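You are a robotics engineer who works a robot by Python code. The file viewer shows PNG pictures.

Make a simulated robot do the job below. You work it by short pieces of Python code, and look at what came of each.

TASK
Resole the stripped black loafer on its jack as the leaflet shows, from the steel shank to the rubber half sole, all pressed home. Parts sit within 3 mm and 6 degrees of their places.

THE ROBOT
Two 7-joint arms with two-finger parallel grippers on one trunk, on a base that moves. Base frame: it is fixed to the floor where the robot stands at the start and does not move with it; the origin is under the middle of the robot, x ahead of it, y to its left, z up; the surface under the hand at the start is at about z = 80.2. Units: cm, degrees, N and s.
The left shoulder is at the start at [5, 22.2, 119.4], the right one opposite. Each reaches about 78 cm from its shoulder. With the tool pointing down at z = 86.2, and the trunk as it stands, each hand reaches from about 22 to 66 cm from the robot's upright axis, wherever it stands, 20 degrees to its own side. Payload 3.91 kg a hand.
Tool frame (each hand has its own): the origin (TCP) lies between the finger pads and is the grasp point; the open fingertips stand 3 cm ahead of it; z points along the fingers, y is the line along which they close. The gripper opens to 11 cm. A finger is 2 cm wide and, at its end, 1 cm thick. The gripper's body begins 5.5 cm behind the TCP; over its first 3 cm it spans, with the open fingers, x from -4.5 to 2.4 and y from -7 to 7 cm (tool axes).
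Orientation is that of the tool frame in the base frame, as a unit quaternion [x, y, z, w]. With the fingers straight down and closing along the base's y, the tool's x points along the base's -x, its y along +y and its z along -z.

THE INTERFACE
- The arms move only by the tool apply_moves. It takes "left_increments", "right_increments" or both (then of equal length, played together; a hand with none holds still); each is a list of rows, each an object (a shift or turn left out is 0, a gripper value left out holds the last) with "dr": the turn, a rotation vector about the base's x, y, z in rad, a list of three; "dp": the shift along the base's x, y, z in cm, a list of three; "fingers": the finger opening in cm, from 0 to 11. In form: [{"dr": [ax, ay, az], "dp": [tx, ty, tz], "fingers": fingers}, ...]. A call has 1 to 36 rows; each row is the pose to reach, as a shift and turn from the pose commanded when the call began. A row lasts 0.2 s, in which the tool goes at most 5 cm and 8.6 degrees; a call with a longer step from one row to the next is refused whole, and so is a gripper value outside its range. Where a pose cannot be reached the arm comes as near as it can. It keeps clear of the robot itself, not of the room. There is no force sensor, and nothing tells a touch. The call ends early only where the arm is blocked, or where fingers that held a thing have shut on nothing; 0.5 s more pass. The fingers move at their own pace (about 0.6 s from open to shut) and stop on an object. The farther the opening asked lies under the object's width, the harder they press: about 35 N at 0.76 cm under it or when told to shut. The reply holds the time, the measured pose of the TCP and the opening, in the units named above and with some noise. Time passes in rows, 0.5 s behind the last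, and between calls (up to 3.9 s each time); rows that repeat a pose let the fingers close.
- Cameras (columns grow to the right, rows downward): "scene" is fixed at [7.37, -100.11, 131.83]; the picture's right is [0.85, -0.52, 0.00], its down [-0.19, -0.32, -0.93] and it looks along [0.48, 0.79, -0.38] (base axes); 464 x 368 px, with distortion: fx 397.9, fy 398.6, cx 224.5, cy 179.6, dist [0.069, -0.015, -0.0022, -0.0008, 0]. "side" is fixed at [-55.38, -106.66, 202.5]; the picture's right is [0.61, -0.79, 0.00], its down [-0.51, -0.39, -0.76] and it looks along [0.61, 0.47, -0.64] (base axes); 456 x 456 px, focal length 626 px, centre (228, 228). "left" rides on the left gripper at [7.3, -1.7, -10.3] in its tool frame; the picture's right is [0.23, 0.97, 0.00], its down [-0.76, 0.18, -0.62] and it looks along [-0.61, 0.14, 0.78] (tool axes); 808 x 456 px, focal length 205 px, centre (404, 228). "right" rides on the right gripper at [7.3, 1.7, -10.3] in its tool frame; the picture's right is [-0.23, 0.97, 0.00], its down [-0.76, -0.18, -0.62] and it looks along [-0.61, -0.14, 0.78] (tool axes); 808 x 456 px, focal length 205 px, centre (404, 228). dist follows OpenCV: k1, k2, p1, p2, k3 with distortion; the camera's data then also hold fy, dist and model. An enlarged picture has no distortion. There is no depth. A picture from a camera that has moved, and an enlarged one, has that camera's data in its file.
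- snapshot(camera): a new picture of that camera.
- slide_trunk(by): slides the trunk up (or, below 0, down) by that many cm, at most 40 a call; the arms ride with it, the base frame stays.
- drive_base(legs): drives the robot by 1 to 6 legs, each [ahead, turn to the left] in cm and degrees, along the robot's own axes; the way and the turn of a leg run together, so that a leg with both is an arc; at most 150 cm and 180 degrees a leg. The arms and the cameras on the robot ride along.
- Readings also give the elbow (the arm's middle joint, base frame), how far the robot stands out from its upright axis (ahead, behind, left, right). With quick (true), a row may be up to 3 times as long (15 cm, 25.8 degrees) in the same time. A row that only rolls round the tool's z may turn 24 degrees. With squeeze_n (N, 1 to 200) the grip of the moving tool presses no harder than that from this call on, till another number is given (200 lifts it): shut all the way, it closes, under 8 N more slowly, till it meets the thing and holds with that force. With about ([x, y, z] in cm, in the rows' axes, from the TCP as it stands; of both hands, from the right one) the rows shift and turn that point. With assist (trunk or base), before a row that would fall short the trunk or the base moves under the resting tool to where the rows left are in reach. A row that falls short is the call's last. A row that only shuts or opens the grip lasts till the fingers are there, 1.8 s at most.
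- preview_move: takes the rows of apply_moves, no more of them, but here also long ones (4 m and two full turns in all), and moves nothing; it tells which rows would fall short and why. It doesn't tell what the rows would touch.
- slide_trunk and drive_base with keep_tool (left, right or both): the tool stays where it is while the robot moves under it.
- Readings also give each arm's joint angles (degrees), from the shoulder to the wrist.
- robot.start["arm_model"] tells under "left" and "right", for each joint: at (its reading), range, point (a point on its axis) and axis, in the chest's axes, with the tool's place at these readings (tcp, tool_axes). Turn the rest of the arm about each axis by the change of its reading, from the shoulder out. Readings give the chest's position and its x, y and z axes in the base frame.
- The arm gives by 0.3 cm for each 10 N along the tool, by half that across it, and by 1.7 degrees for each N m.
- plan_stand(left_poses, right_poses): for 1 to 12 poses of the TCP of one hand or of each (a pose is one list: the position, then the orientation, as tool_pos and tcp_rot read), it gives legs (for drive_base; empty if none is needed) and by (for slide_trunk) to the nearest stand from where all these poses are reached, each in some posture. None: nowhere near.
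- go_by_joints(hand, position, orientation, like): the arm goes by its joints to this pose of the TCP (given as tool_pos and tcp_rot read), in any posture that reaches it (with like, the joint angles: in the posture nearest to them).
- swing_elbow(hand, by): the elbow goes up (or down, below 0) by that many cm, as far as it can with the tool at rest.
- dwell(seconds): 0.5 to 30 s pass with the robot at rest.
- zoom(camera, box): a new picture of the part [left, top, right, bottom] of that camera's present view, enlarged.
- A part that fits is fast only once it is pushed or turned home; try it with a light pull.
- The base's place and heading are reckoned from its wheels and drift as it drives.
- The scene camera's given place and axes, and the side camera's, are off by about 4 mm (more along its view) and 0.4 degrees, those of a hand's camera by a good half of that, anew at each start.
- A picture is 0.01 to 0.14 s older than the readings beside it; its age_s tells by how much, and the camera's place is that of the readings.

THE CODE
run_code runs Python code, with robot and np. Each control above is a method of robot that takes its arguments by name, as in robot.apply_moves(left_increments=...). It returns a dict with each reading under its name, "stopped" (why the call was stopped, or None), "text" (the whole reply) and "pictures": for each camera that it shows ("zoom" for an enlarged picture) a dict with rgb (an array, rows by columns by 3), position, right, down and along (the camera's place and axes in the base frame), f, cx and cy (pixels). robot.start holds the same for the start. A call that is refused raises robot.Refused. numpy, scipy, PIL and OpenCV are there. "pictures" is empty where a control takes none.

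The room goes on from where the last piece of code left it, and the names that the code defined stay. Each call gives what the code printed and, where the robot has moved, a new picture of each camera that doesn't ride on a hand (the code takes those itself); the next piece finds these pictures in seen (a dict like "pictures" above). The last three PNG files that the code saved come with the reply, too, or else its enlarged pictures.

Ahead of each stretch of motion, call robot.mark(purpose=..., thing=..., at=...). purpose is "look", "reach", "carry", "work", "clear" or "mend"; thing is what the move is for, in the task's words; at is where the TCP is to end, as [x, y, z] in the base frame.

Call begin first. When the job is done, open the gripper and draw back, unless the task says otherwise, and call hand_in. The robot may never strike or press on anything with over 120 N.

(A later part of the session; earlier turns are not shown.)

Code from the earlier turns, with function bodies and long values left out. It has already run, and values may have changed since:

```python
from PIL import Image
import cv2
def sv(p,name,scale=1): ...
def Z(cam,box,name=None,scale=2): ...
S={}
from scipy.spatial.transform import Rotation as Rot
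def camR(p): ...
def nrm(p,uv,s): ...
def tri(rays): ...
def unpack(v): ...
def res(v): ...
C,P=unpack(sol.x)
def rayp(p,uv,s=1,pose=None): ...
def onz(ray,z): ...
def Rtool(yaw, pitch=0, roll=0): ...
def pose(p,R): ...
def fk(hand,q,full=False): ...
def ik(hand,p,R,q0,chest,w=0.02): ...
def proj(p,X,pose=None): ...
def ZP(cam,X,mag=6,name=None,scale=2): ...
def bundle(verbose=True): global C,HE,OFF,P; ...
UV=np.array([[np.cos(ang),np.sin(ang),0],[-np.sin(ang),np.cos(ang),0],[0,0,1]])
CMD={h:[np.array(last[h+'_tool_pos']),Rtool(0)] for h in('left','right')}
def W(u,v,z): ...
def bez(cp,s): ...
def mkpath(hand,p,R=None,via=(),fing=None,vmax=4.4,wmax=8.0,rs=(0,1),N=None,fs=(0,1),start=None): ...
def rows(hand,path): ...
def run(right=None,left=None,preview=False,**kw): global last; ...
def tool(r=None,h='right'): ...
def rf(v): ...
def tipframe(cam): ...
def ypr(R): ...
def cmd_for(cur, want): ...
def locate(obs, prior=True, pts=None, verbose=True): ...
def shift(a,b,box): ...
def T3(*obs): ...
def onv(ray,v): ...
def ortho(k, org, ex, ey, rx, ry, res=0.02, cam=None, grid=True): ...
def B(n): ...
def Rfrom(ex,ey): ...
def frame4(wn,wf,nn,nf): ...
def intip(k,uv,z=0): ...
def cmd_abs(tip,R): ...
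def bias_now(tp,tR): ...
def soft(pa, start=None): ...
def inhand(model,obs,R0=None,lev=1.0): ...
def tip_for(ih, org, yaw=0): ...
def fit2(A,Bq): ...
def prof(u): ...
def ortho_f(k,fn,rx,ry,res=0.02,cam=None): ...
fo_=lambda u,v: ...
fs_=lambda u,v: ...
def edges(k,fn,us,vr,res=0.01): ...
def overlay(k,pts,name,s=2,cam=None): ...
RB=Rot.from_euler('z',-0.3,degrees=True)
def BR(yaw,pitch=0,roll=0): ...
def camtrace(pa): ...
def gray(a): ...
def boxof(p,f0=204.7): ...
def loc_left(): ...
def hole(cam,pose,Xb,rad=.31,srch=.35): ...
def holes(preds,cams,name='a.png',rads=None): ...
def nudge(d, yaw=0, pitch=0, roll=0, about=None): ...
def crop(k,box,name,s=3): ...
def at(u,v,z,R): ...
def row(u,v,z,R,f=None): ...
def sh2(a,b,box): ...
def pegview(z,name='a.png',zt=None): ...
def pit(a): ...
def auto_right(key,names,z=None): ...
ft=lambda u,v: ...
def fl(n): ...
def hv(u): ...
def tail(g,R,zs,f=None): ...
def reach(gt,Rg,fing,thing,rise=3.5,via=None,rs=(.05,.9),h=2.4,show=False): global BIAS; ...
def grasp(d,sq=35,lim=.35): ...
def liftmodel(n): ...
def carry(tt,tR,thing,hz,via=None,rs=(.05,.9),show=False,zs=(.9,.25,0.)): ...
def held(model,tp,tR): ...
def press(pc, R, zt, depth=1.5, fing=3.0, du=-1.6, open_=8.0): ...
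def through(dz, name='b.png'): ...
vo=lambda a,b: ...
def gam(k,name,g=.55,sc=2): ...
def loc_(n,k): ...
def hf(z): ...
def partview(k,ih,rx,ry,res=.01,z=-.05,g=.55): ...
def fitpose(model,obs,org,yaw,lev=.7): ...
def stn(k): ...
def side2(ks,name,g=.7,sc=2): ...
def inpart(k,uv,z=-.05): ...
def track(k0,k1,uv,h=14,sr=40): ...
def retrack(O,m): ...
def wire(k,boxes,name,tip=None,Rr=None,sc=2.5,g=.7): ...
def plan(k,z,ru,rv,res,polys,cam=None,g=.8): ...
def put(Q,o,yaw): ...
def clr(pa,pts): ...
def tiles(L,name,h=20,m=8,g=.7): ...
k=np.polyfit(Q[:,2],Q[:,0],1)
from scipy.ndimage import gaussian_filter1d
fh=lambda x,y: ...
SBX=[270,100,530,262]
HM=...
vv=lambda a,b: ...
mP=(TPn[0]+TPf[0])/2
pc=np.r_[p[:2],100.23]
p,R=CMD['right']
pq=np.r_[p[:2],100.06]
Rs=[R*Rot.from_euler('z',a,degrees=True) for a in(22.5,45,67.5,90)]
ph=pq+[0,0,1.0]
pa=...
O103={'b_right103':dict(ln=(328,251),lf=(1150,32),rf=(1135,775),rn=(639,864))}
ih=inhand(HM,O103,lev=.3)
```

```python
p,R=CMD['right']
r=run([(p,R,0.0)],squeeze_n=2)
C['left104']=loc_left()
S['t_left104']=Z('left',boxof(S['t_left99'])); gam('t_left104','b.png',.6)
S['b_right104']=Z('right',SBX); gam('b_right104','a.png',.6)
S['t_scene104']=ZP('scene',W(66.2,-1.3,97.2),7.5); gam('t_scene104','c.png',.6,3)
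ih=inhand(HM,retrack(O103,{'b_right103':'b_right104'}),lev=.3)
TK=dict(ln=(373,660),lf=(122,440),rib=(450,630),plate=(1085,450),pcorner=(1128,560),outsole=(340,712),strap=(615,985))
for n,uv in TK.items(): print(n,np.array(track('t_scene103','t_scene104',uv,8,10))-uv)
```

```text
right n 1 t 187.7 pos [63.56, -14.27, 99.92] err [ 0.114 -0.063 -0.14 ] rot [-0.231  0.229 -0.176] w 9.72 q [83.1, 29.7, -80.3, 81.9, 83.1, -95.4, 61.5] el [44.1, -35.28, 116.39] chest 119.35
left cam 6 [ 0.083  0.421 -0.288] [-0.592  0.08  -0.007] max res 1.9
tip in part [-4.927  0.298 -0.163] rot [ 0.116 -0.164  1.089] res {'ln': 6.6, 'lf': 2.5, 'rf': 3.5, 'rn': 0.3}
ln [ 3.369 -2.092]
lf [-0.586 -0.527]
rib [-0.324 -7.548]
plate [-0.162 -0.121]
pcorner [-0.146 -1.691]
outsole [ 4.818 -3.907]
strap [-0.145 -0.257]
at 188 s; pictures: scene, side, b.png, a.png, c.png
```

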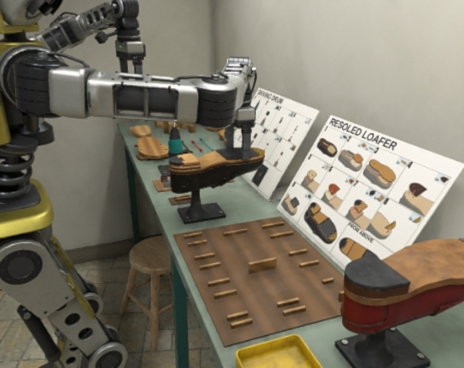

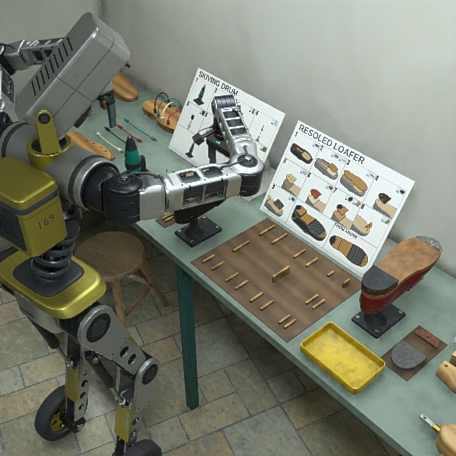

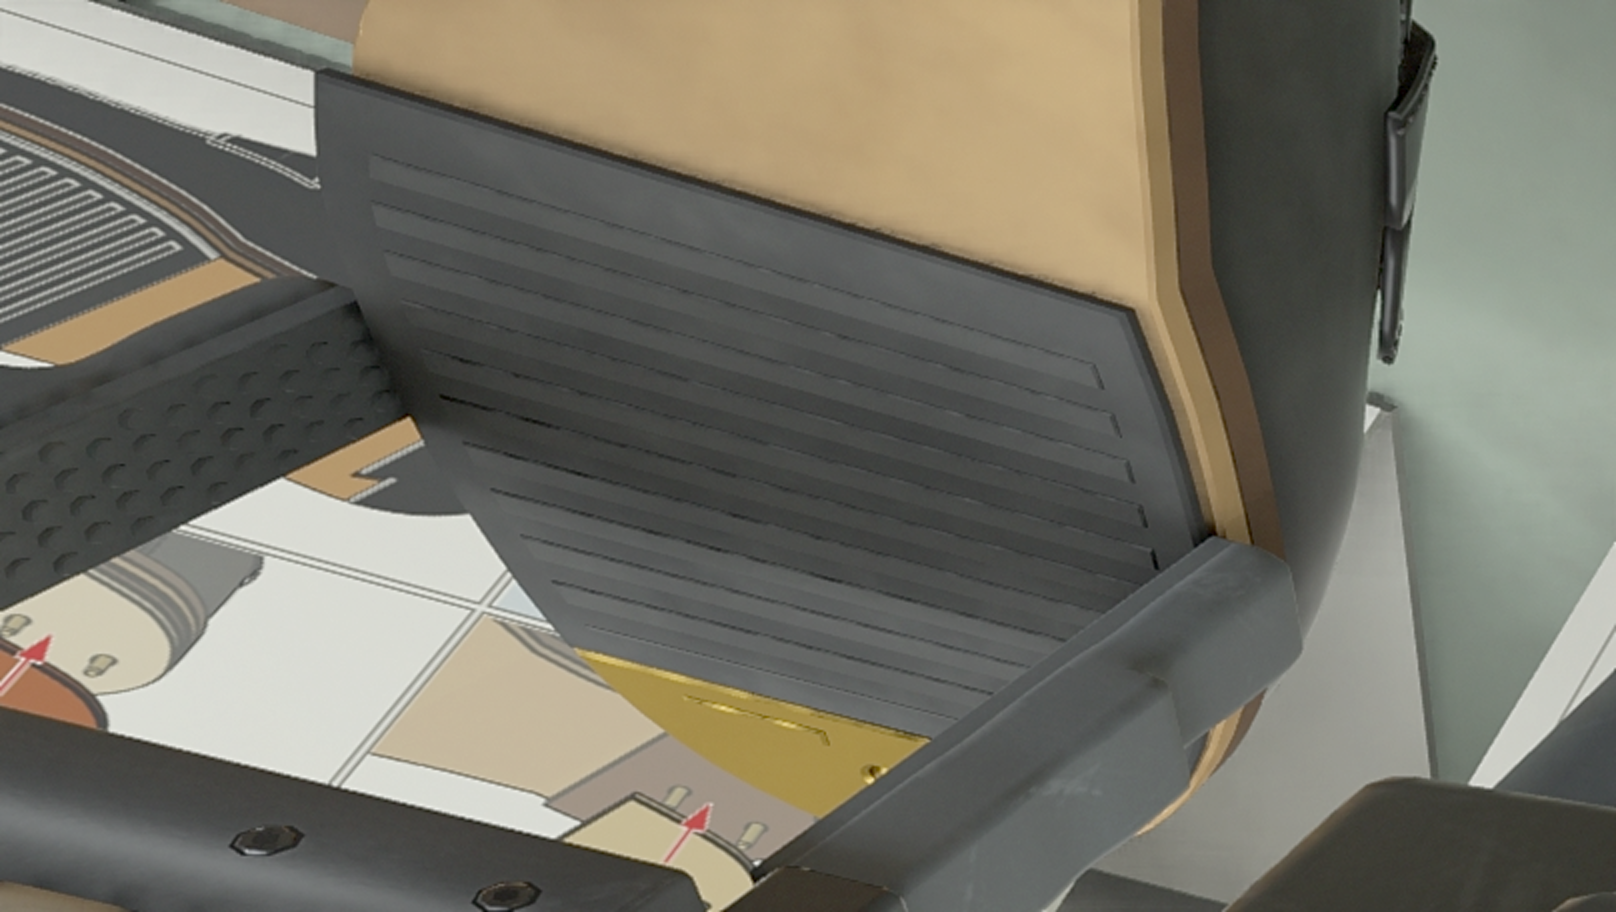

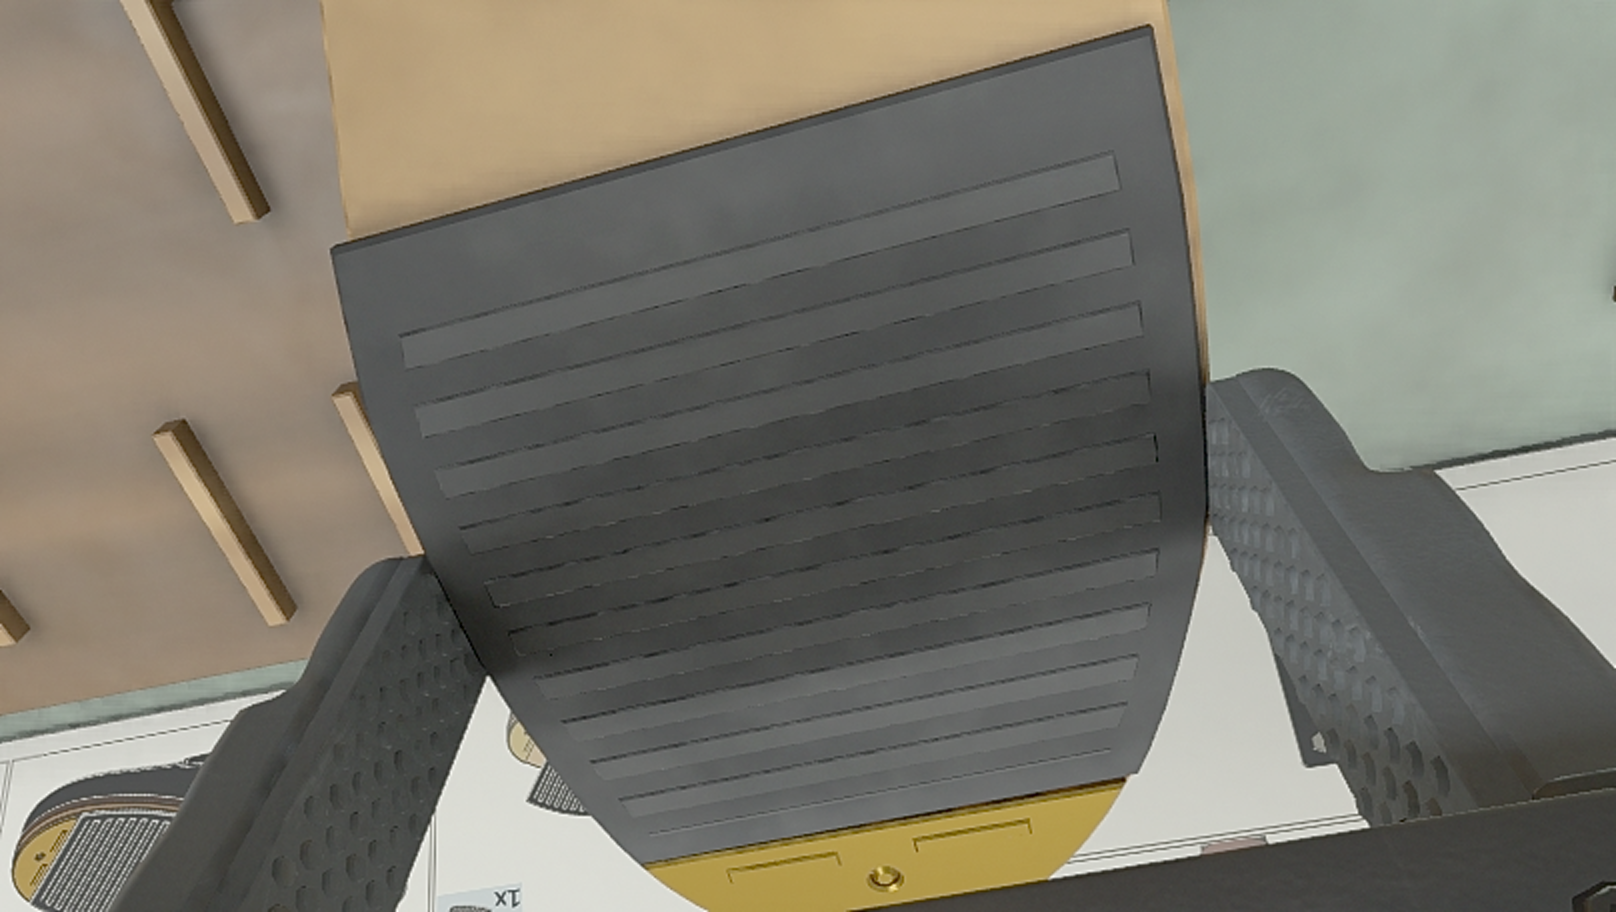

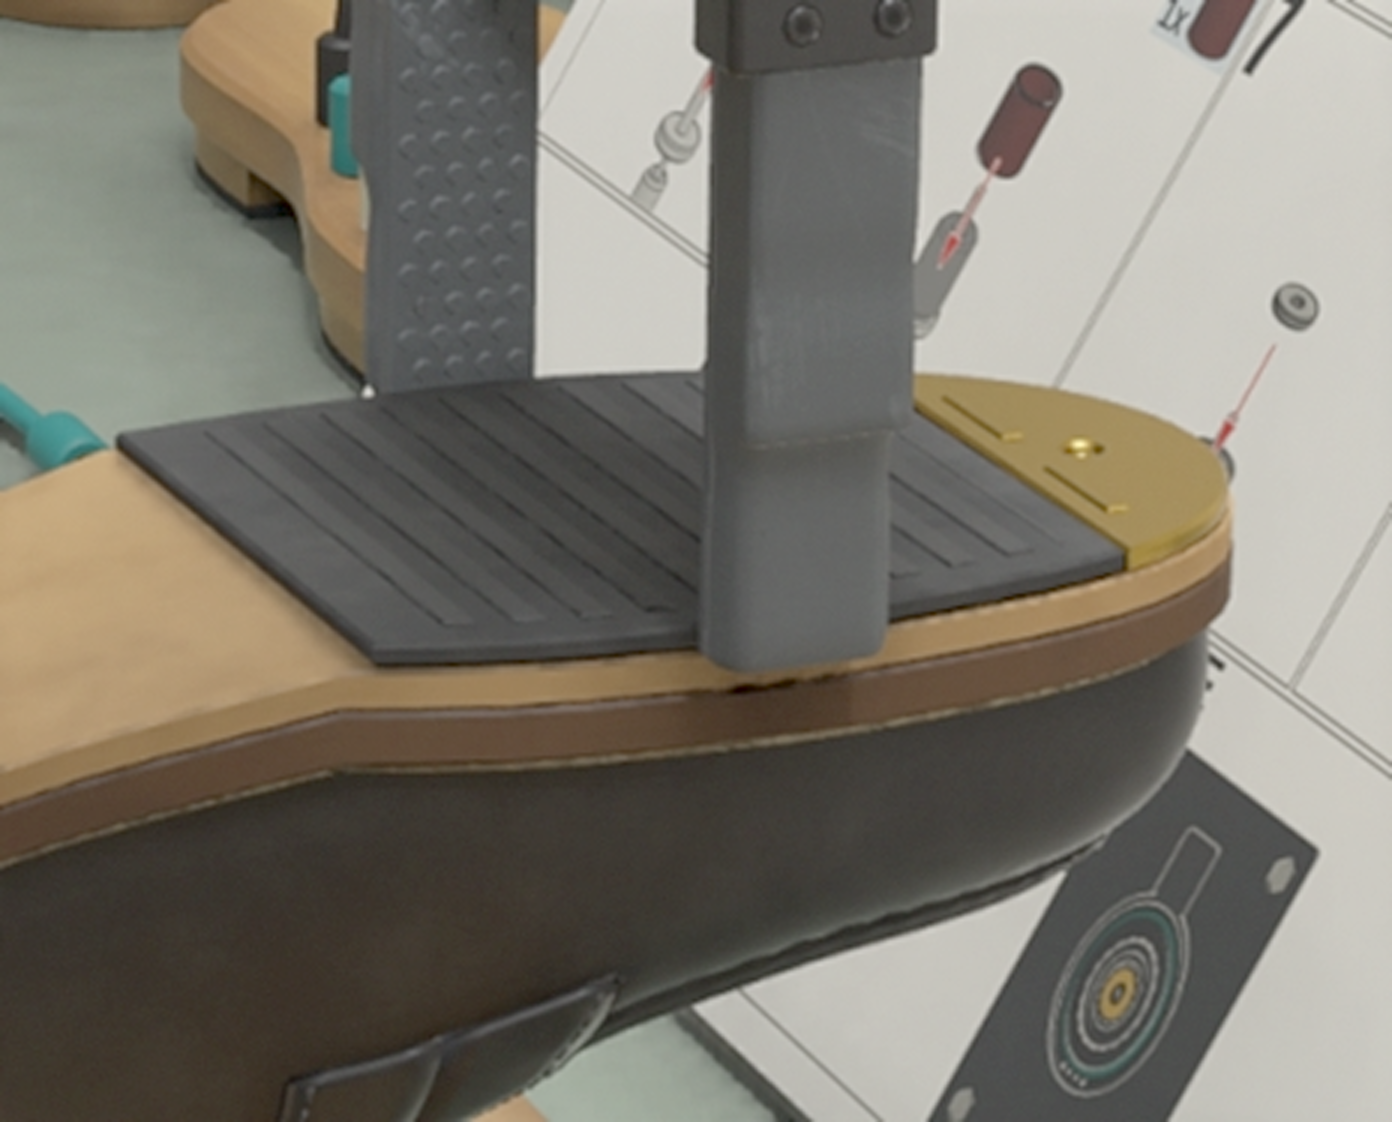

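```python
S['l_side105']=Z('side',[325,228,373,276]); gam('l_side105','a.png',.7,3)
S['l_side106']=Z('side',[350,243,372,265]); gam('l_side106','b.png',.7,2.5)
S['l_scene105']=Z('scene',[316,224,342,245]); gam('l_scene105','c.png',.7,2.5)
```

```text
at 188 s; pictures: a.png, b.png, c.png
```

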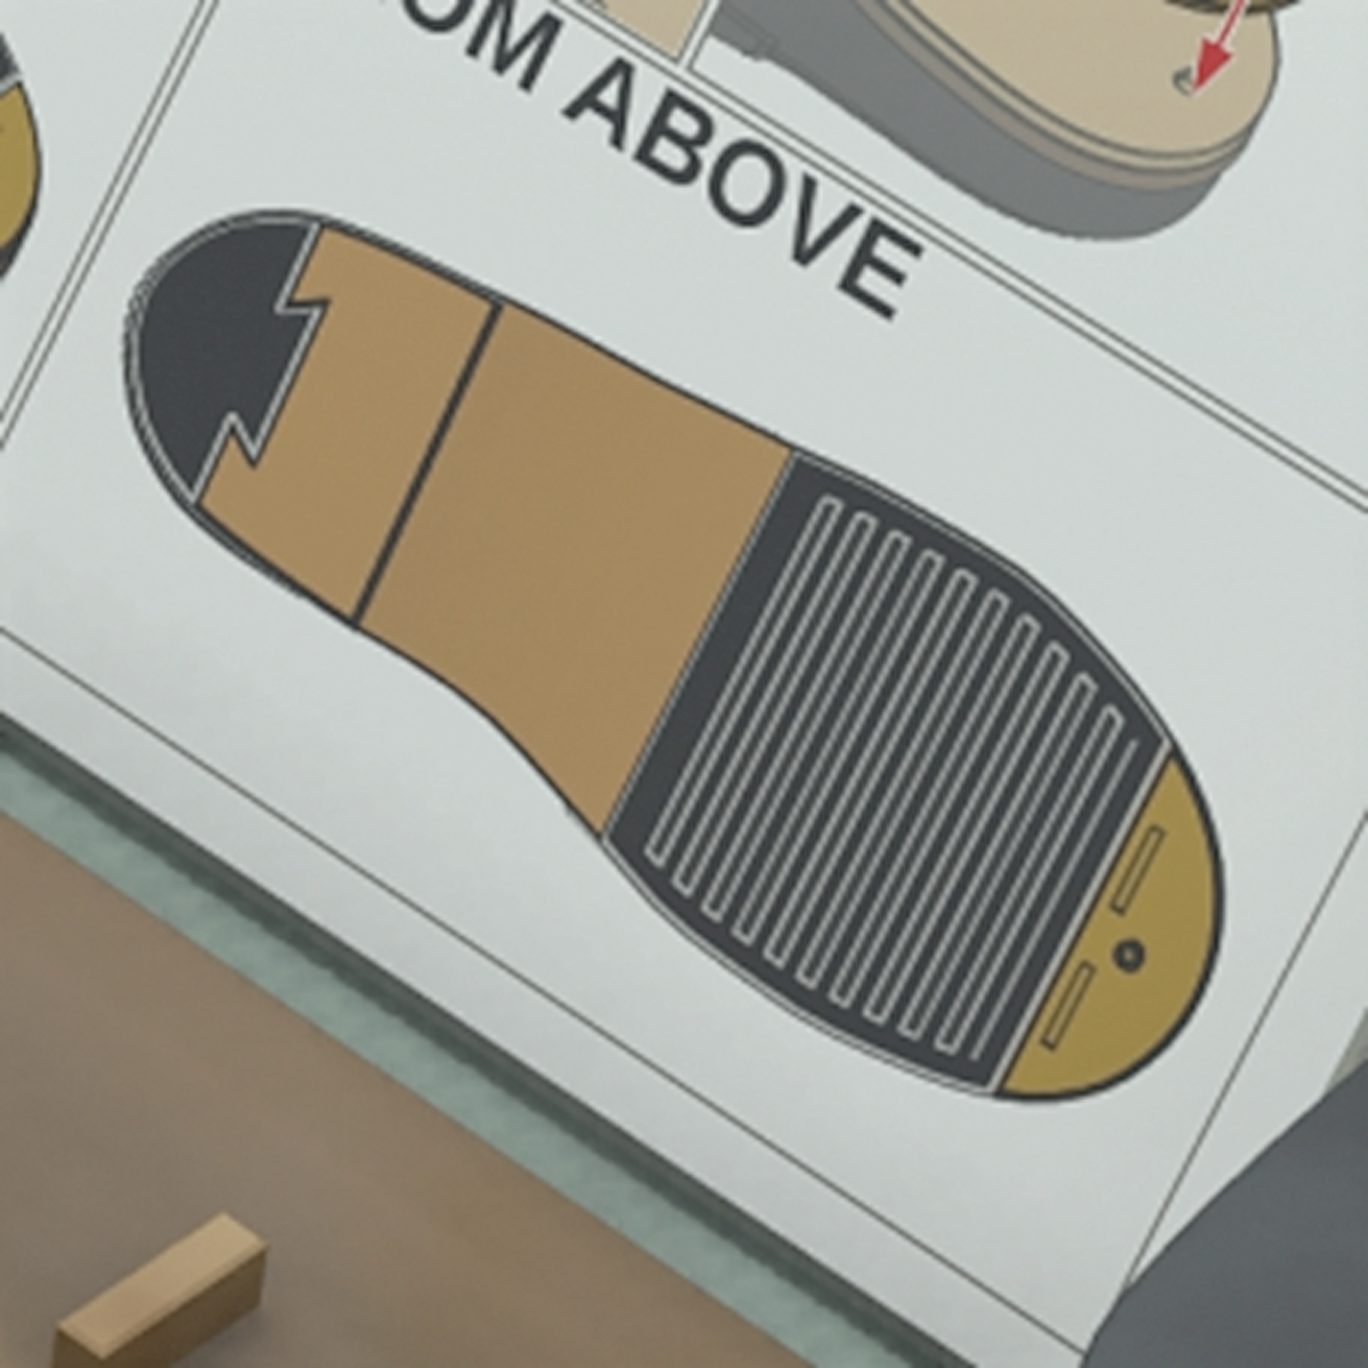

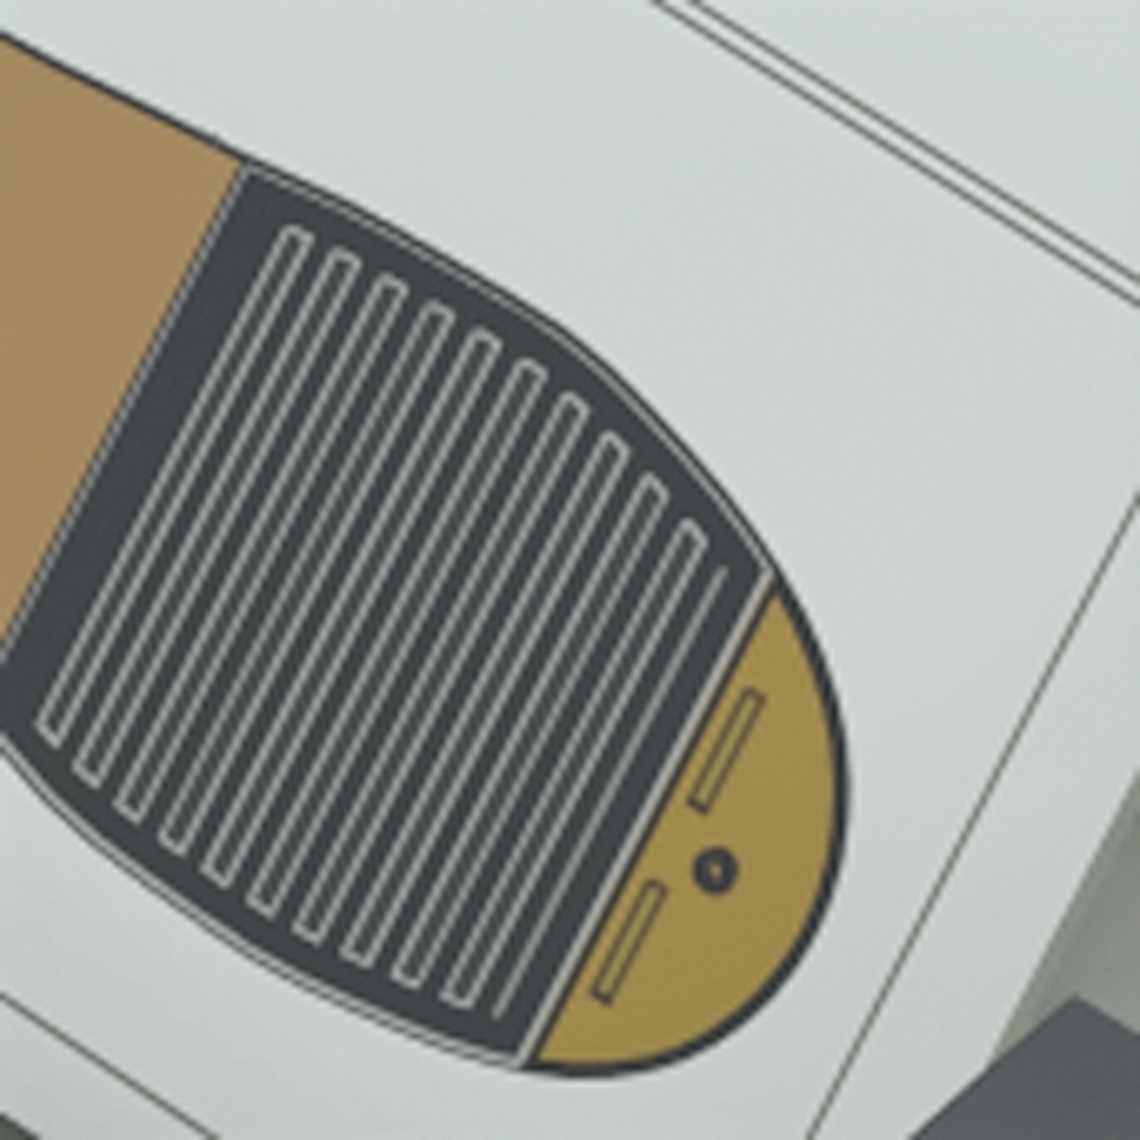

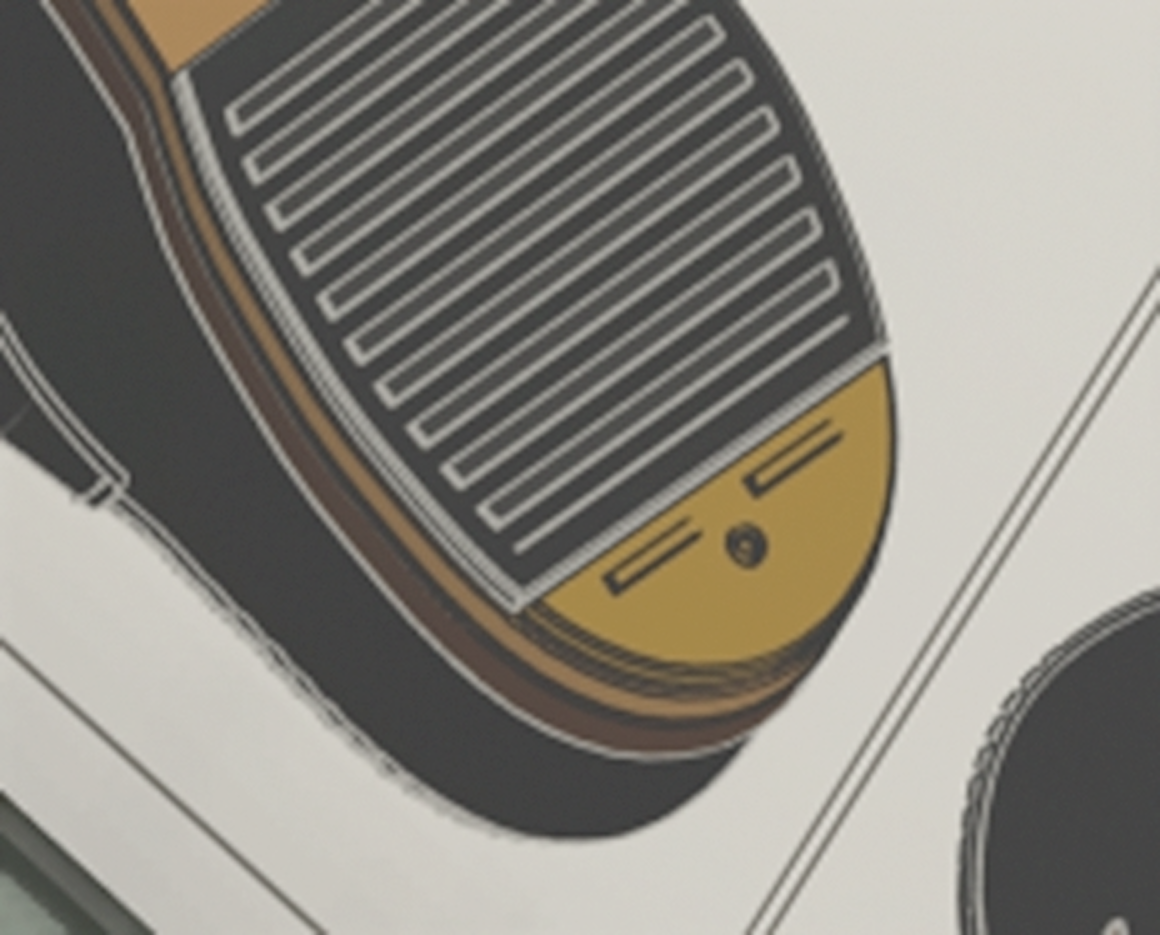

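```python
kk=k; th=np.radians(30)
lf_=lambda a,s:np.c_[76.2+s*np.sin(th),-a,81.45+s*np.cos(th)]
o,d=rayp(S['l_side106'],(716,870),2.5,C['side']); ob_,db=UV@o,UV@d; nrm_=np.array([np.cos(th),0,-np.sin(th)]); X0=ob_+db*((np.array([76.2,0,81.45])-ob_)@nrm_)/(db@nrm_)
a0,s0=-X0[1],(X0[2]-81.45)/np.cos(th); print(a0,s0)
def samp(kx,X):
    uv=proj(S[kx],X@UV,C[stn(kx)]).astype(np.float32)-.5
    return cv2.remap(S[kx]['rgb'].astype(np.float32),uv[None,:,0],uv[None,:,1],cv2.INTER_CUBIC)[0]
aa=np.arange(-8.5,1.5,.005)
pr=np.mean([samp('l_side106',lf_(a0+aa,s0+ds+0*aa)) for ds in np.linspace(.55,1.2,14)],0)
from scipy.signal import find_peaks
gq=gaussian_filter1d(pr.mean(1),2); pk=aa[find_peaks(gq,prominence=12)[0]]; dk=aa[find_peaks(-gq,prominence=12)[0]]
print('bright',pk.round(3)); print('dark',dk.round(3))
im=ortho_f('l_side105',lf_,(a0-16,a0+2),(s0-4,s0+4.5),.0125); Image.fromarray(im).save('a.png')
im=ortho_f('l_side106',lf_,(a0-3,a0+1.3),(s0-1.8,s0+1.8),.004); Image.fromarray(im).save('b.png')
```

```text
44.822371328973645 3.645441415900315
bright [-5.665 -5.545 -5.055 -4.875 -4.655 -4.465 -4.24  -4.055 -3.835 -3.65  -3.43  -3.24  -3.015 -2.83  -2.61  -2.425 -2.2   -2.01  -1.79  -1.605 -1.38  -1.2
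 -0.97  -0.66  -0.49  -0.34  -0.19   1.425]
dark [-5.59  -5.145 -4.965 -4.785 -4.56  -4.33  -4.145 -3.975 -3.74  -3.515 -3.335 -3.155 -2.925 -2.695 -2.52  -2.285 -2.105 -1.925 -1.7   -1.465 -1.29  -1.11
 -0.755 -0.58  -0.405 -0.275  0.445]
at 188 s; pictures: a.png, b.png
```

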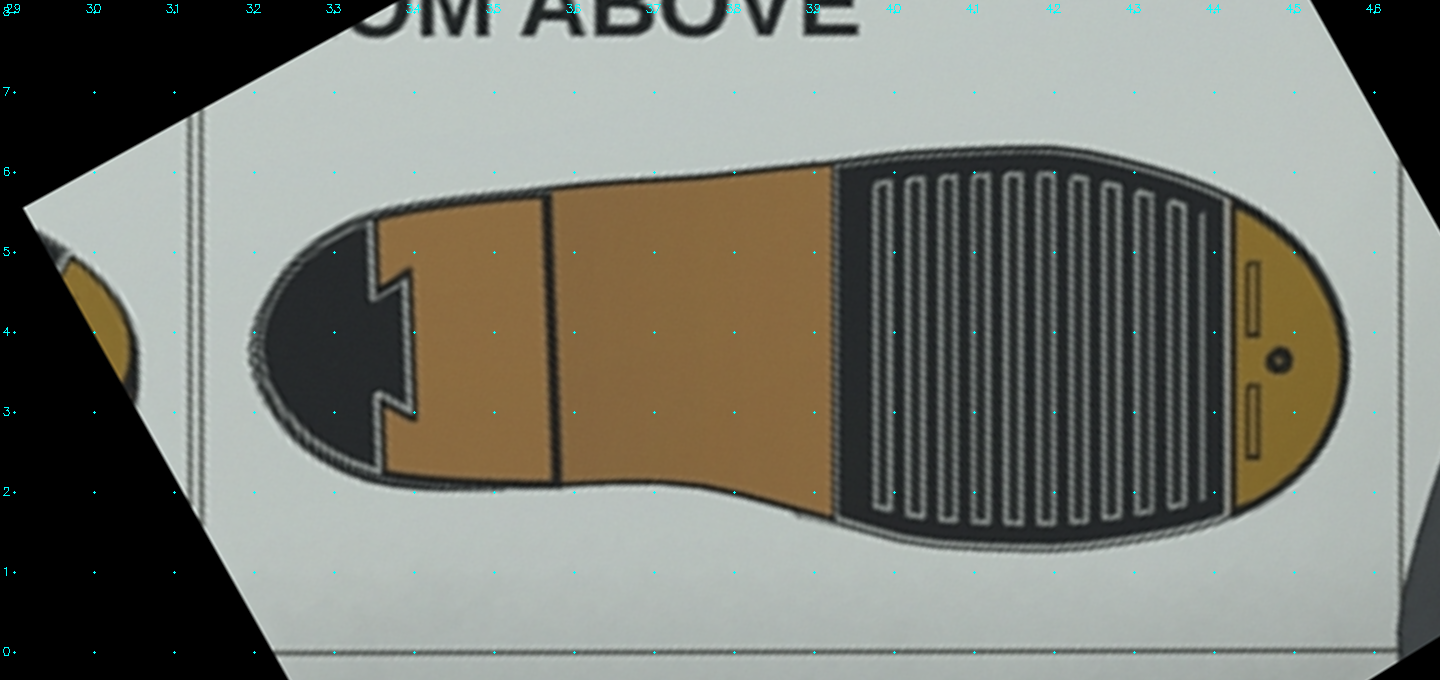

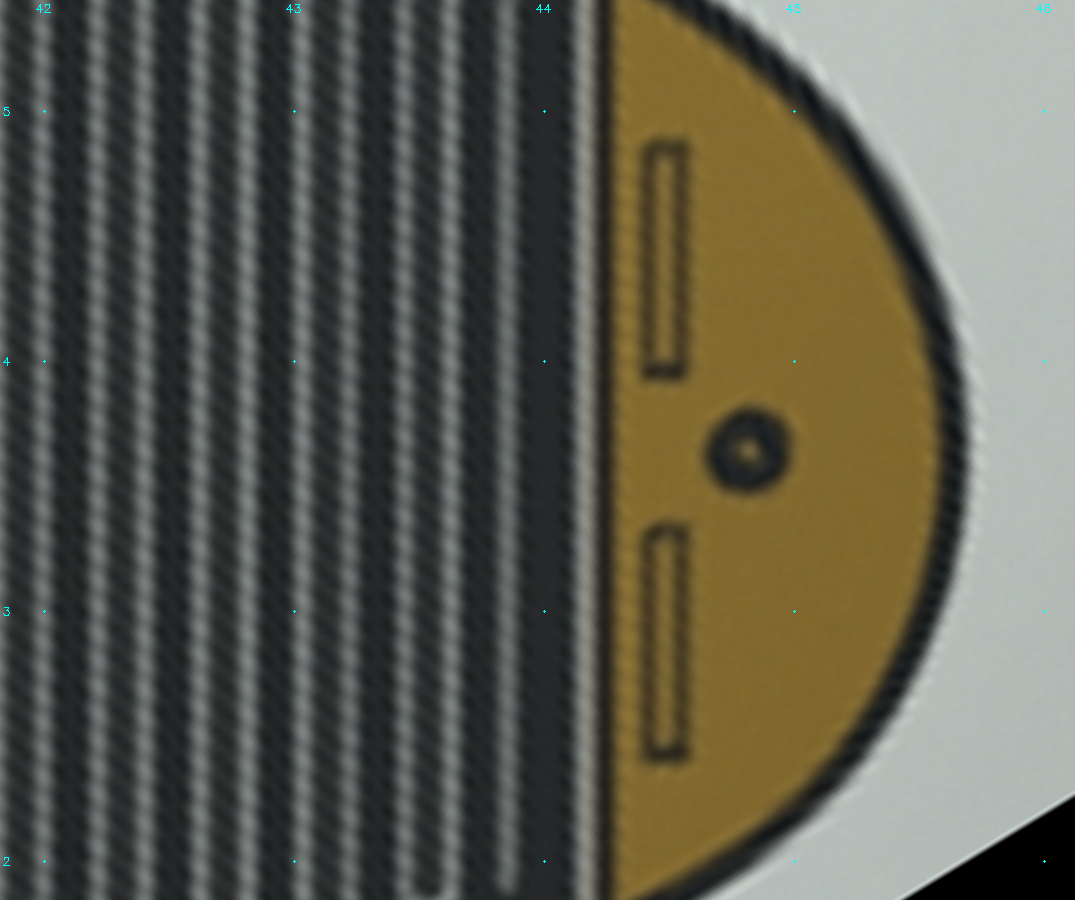

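```python
p,R=CMD['right']
r=run([(p+[0,0,.2],R,None),(p+[0,0,.42],R,None)])
C['left107']=loc_left()
S['t_left107']=Z('left',boxof(S['t_left99'])); gam('t_left107','b.png',.6)
S['b_right107']=Z('right',[250,70,550,270]); gam('b_right107','a.png',.6)
S['t_scene107']=ZP('scene',W(66.2,-1.3,97.2),7.5); gam('t_scene107','c.png',.6,3)
```

```text
right n 2 t 188.4 pos [63.42, -14.16, 100.32] err [-0.026  0.047 -0.16 ] rot [-0.231  0.229 -0.176] w 9.72 q [83.4, 29.7, -80.1, 81.9, 83.4, -95.9, 61.6] el [43.77, -35.54, 116.64] chest 119.35
left cam 6 [ 0.084  0.423 -0.289] [-0.591  0.072 -0.007] max res 1.9
at 188 s; pictures: scene, side, b.png, a.png, c.png
```

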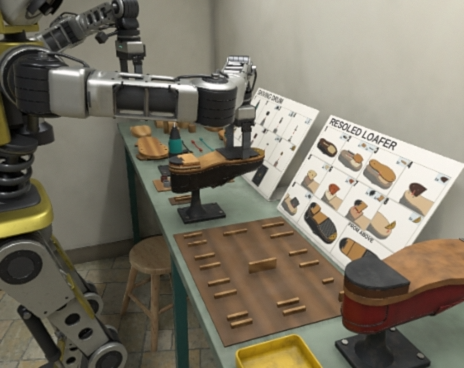

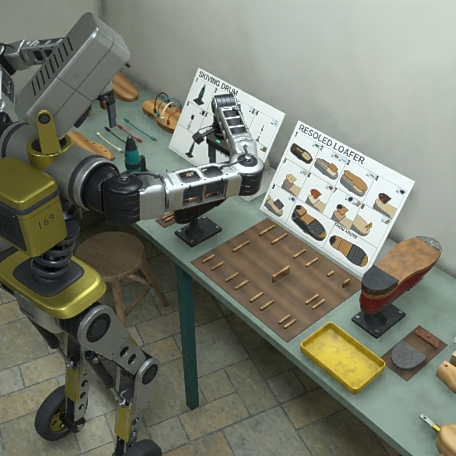

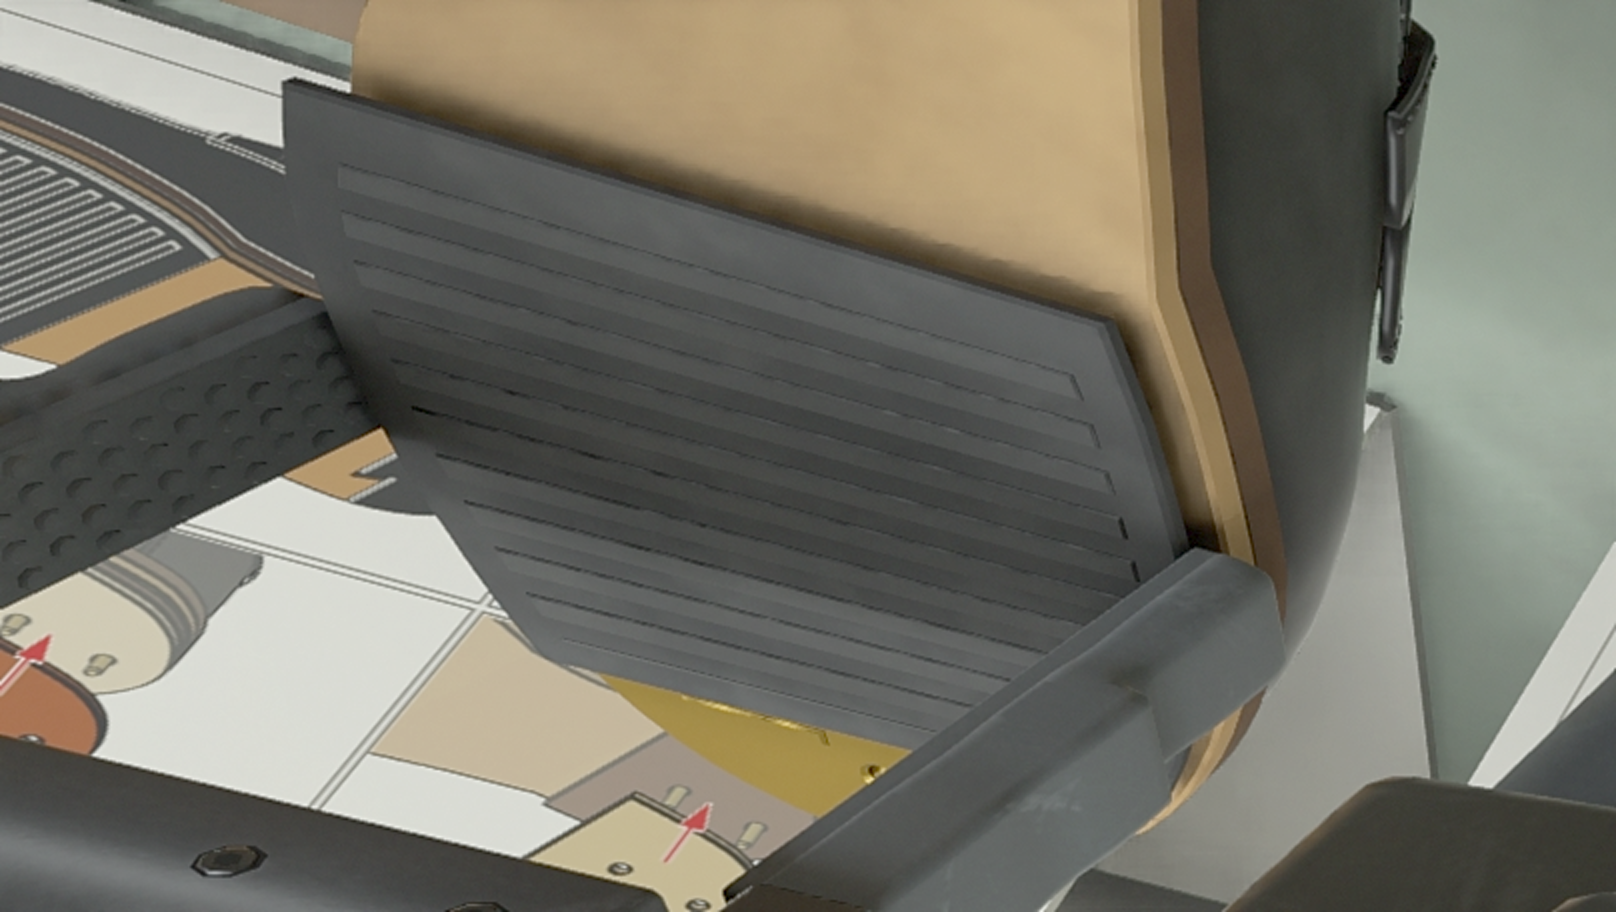

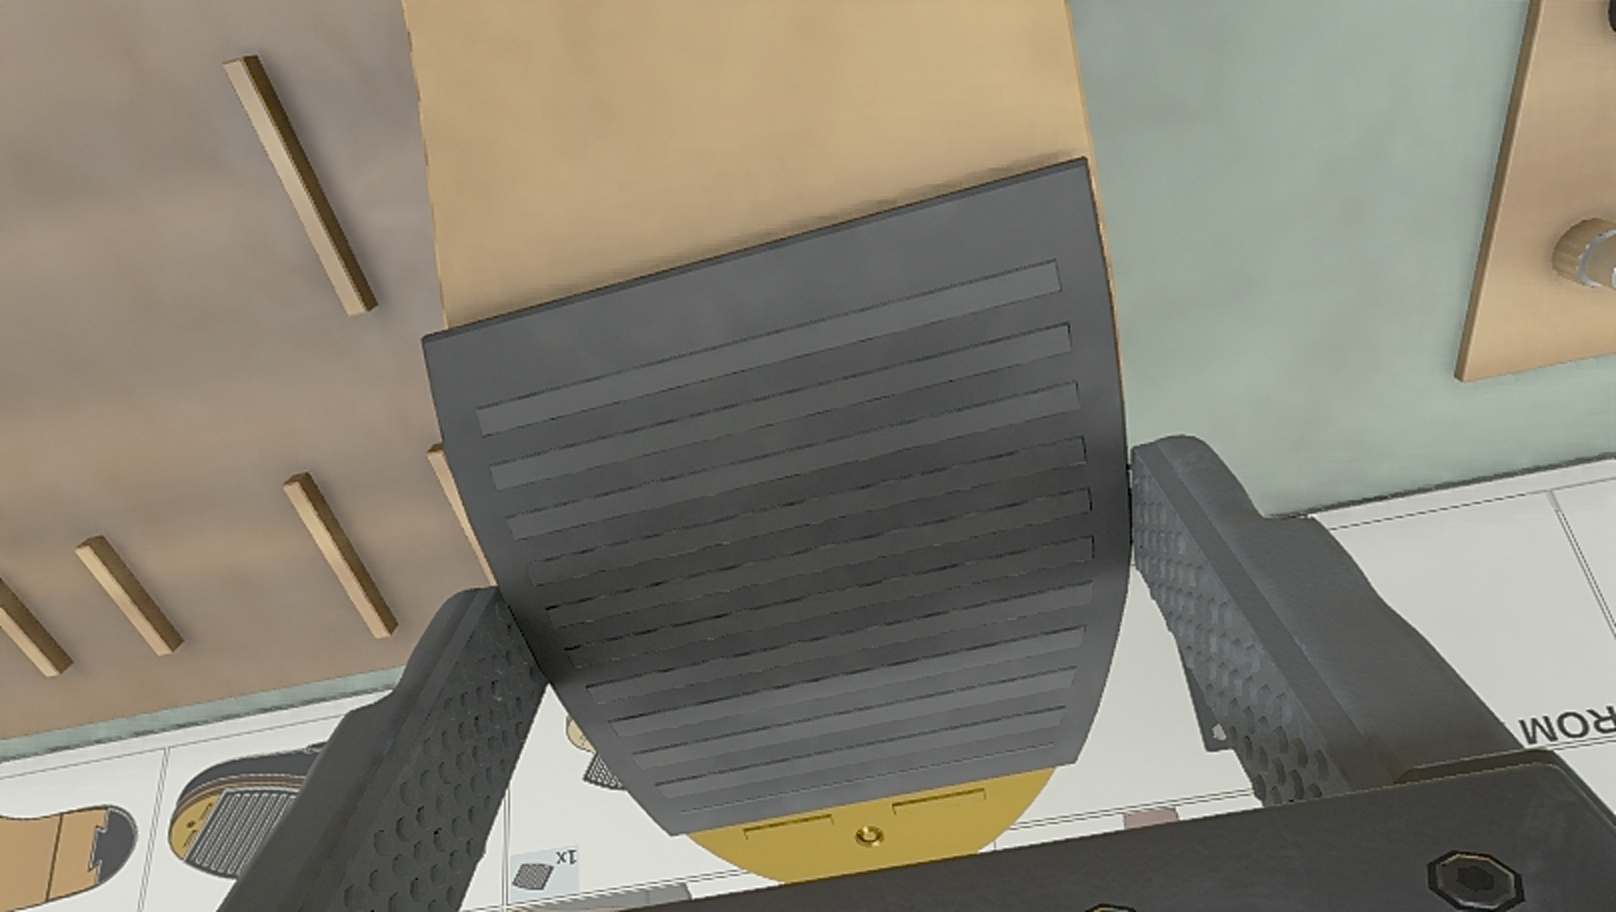

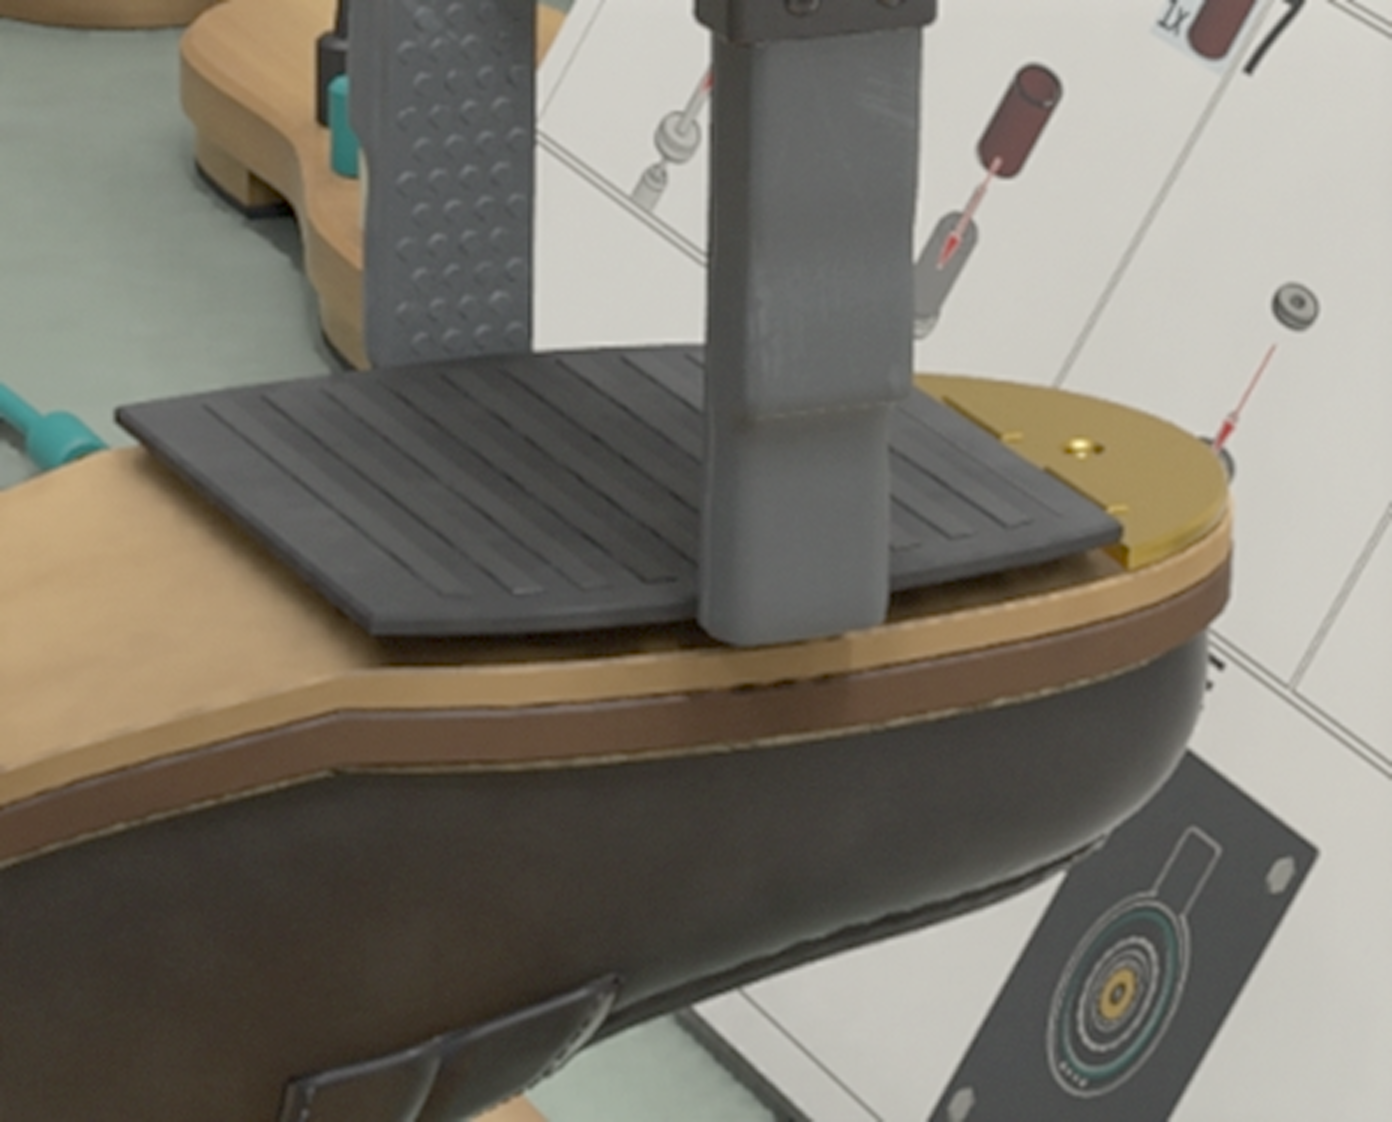

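```python
OL3={'t_left103':dict(ln=(320,70),lf=(1125,312),rn=(575,646)),'t_scene103':dict(ln=(374,660),lf=(117,439),rn=(1124,561))}
e3=fitpose(HM,OL3,mP,0,lev=.5)
OL7={'t_left107':dict(ln=(283,83),lf=(1106,323),rn=(540,657)),'t_scene107':dict(ln=(373,623),lf=(115,411),rn=(1122,527))}
e7=fitpose(HM,OL7,mP,0,lev=2)
cen=lambda e:put(np.array([[-4.9,.3]]),mP+e[:3],e[5])[0]
print(cen(e3),cen(e7))
tiles([(k_,uv) for O in(OL3,OL7) for k_,d in O.items() for uv in d.values()],'b.png',25,6,.5)
```

```text
off uvz [-0.053 -0.015  0.031] roll/nose-down/yaw [-0.071 -0.377  1.812] res [('ln', 1.5), ('lf', 0.8), ('rn', 1.7), ('ln', 3.5), ('lf', 1.3), ('rn', 4.3)]
off uvz [-0.093 -0.062  0.44 ] roll/nose-down/yaw [-0.585 -0.425  1.379] res [('ln', 5.8), ('lf', 2.0), ('rn', 0.7), ('ln', 0.7), ('lf', 0.8), ('rn', 4.0)]
[64.947 -1.212] [64.908 -1.221]
at 188 s; pictures: b.png
```

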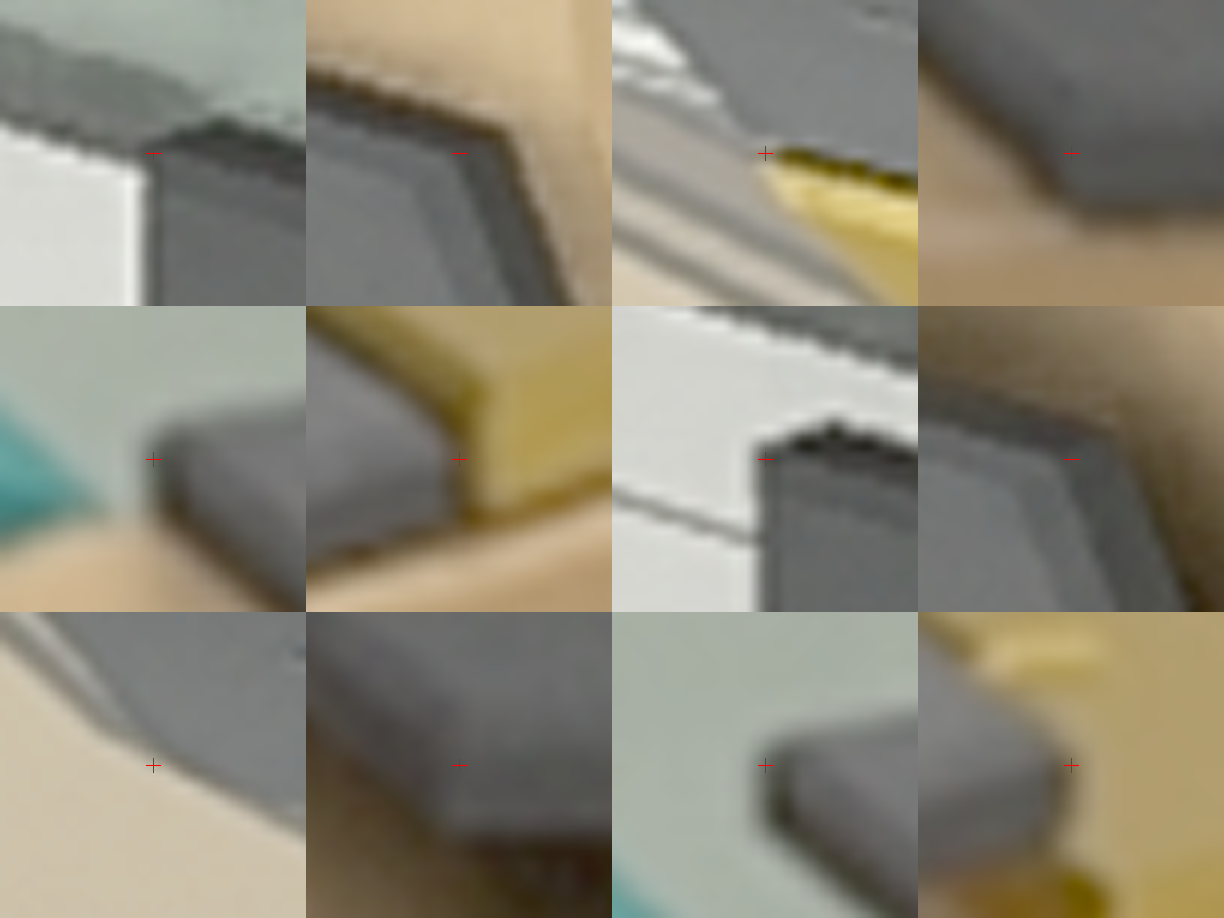

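```python
p,R=nudge([-.09,.08,0],yaw=-1.0,roll=.45)
robot.mark(purpose='work',thing='rubber half sole',at=[float(x) for x in p+[0,0,-.45]])
r=run([(p+[0,0,z],R,None) for z in(.6,1.2,1.0,.4,0,-.25)],squeeze_n=8)
def look3(n):
    C['left%d'%n]=loc_left()
    S['t_left%d'%n]=Z('left',boxof(S['t_left99'])); gam('t_left%d'%n,'b.png',.6)
    S['b_right%d'%n]=Z('right',[250,70,550,270]); gam('b_right%d'%n,'a.png',.6)
    S['t_scene%d'%n]=ZP('scene',W(66.2,-1.3,97.2),7.5); gam('t_scene%d'%n,'c.png',.6,3)
look3(108)
OL7['t_left107']['rn']=(533,652); OL7['t_left107']['ln']=(282,81)
e8=fitpose(HM,retrack(OL7,{'t_left107':'t_left108','t_scene107':'t_scene108'}),mP,0,lev=2); print(cen(e8))
```

```text
right n 6 t 190.1 pos [63.51, -14.15, 100.1] err [ 0.141 -0.018 -0.13 ] rot [-0.131 -0.072 -0.214] w 9.71 q [82.9, 30.0, -79.7, 82.3, 83.0, -95.4, 62.5] el [43.99, -35.13, 116.48] chest 119.35
left cam 6 [ 0.093  0.431 -0.294] [-0.603  0.083 -0.006] max res 1.7
off uvz [-0.067 -0.137  0.479] roll/nose-down/yaw [-0.076 -1.846  0.334] res [('ln', 33.7), ('lf', 4.2), ('rn', 1.5), ('ln', 3.8), ('lf', 0.5), ('rn', 10.3)]
[64.939 -1.207]
at 190 s; pictures: scene, side, b.png, a.png, c.png
```

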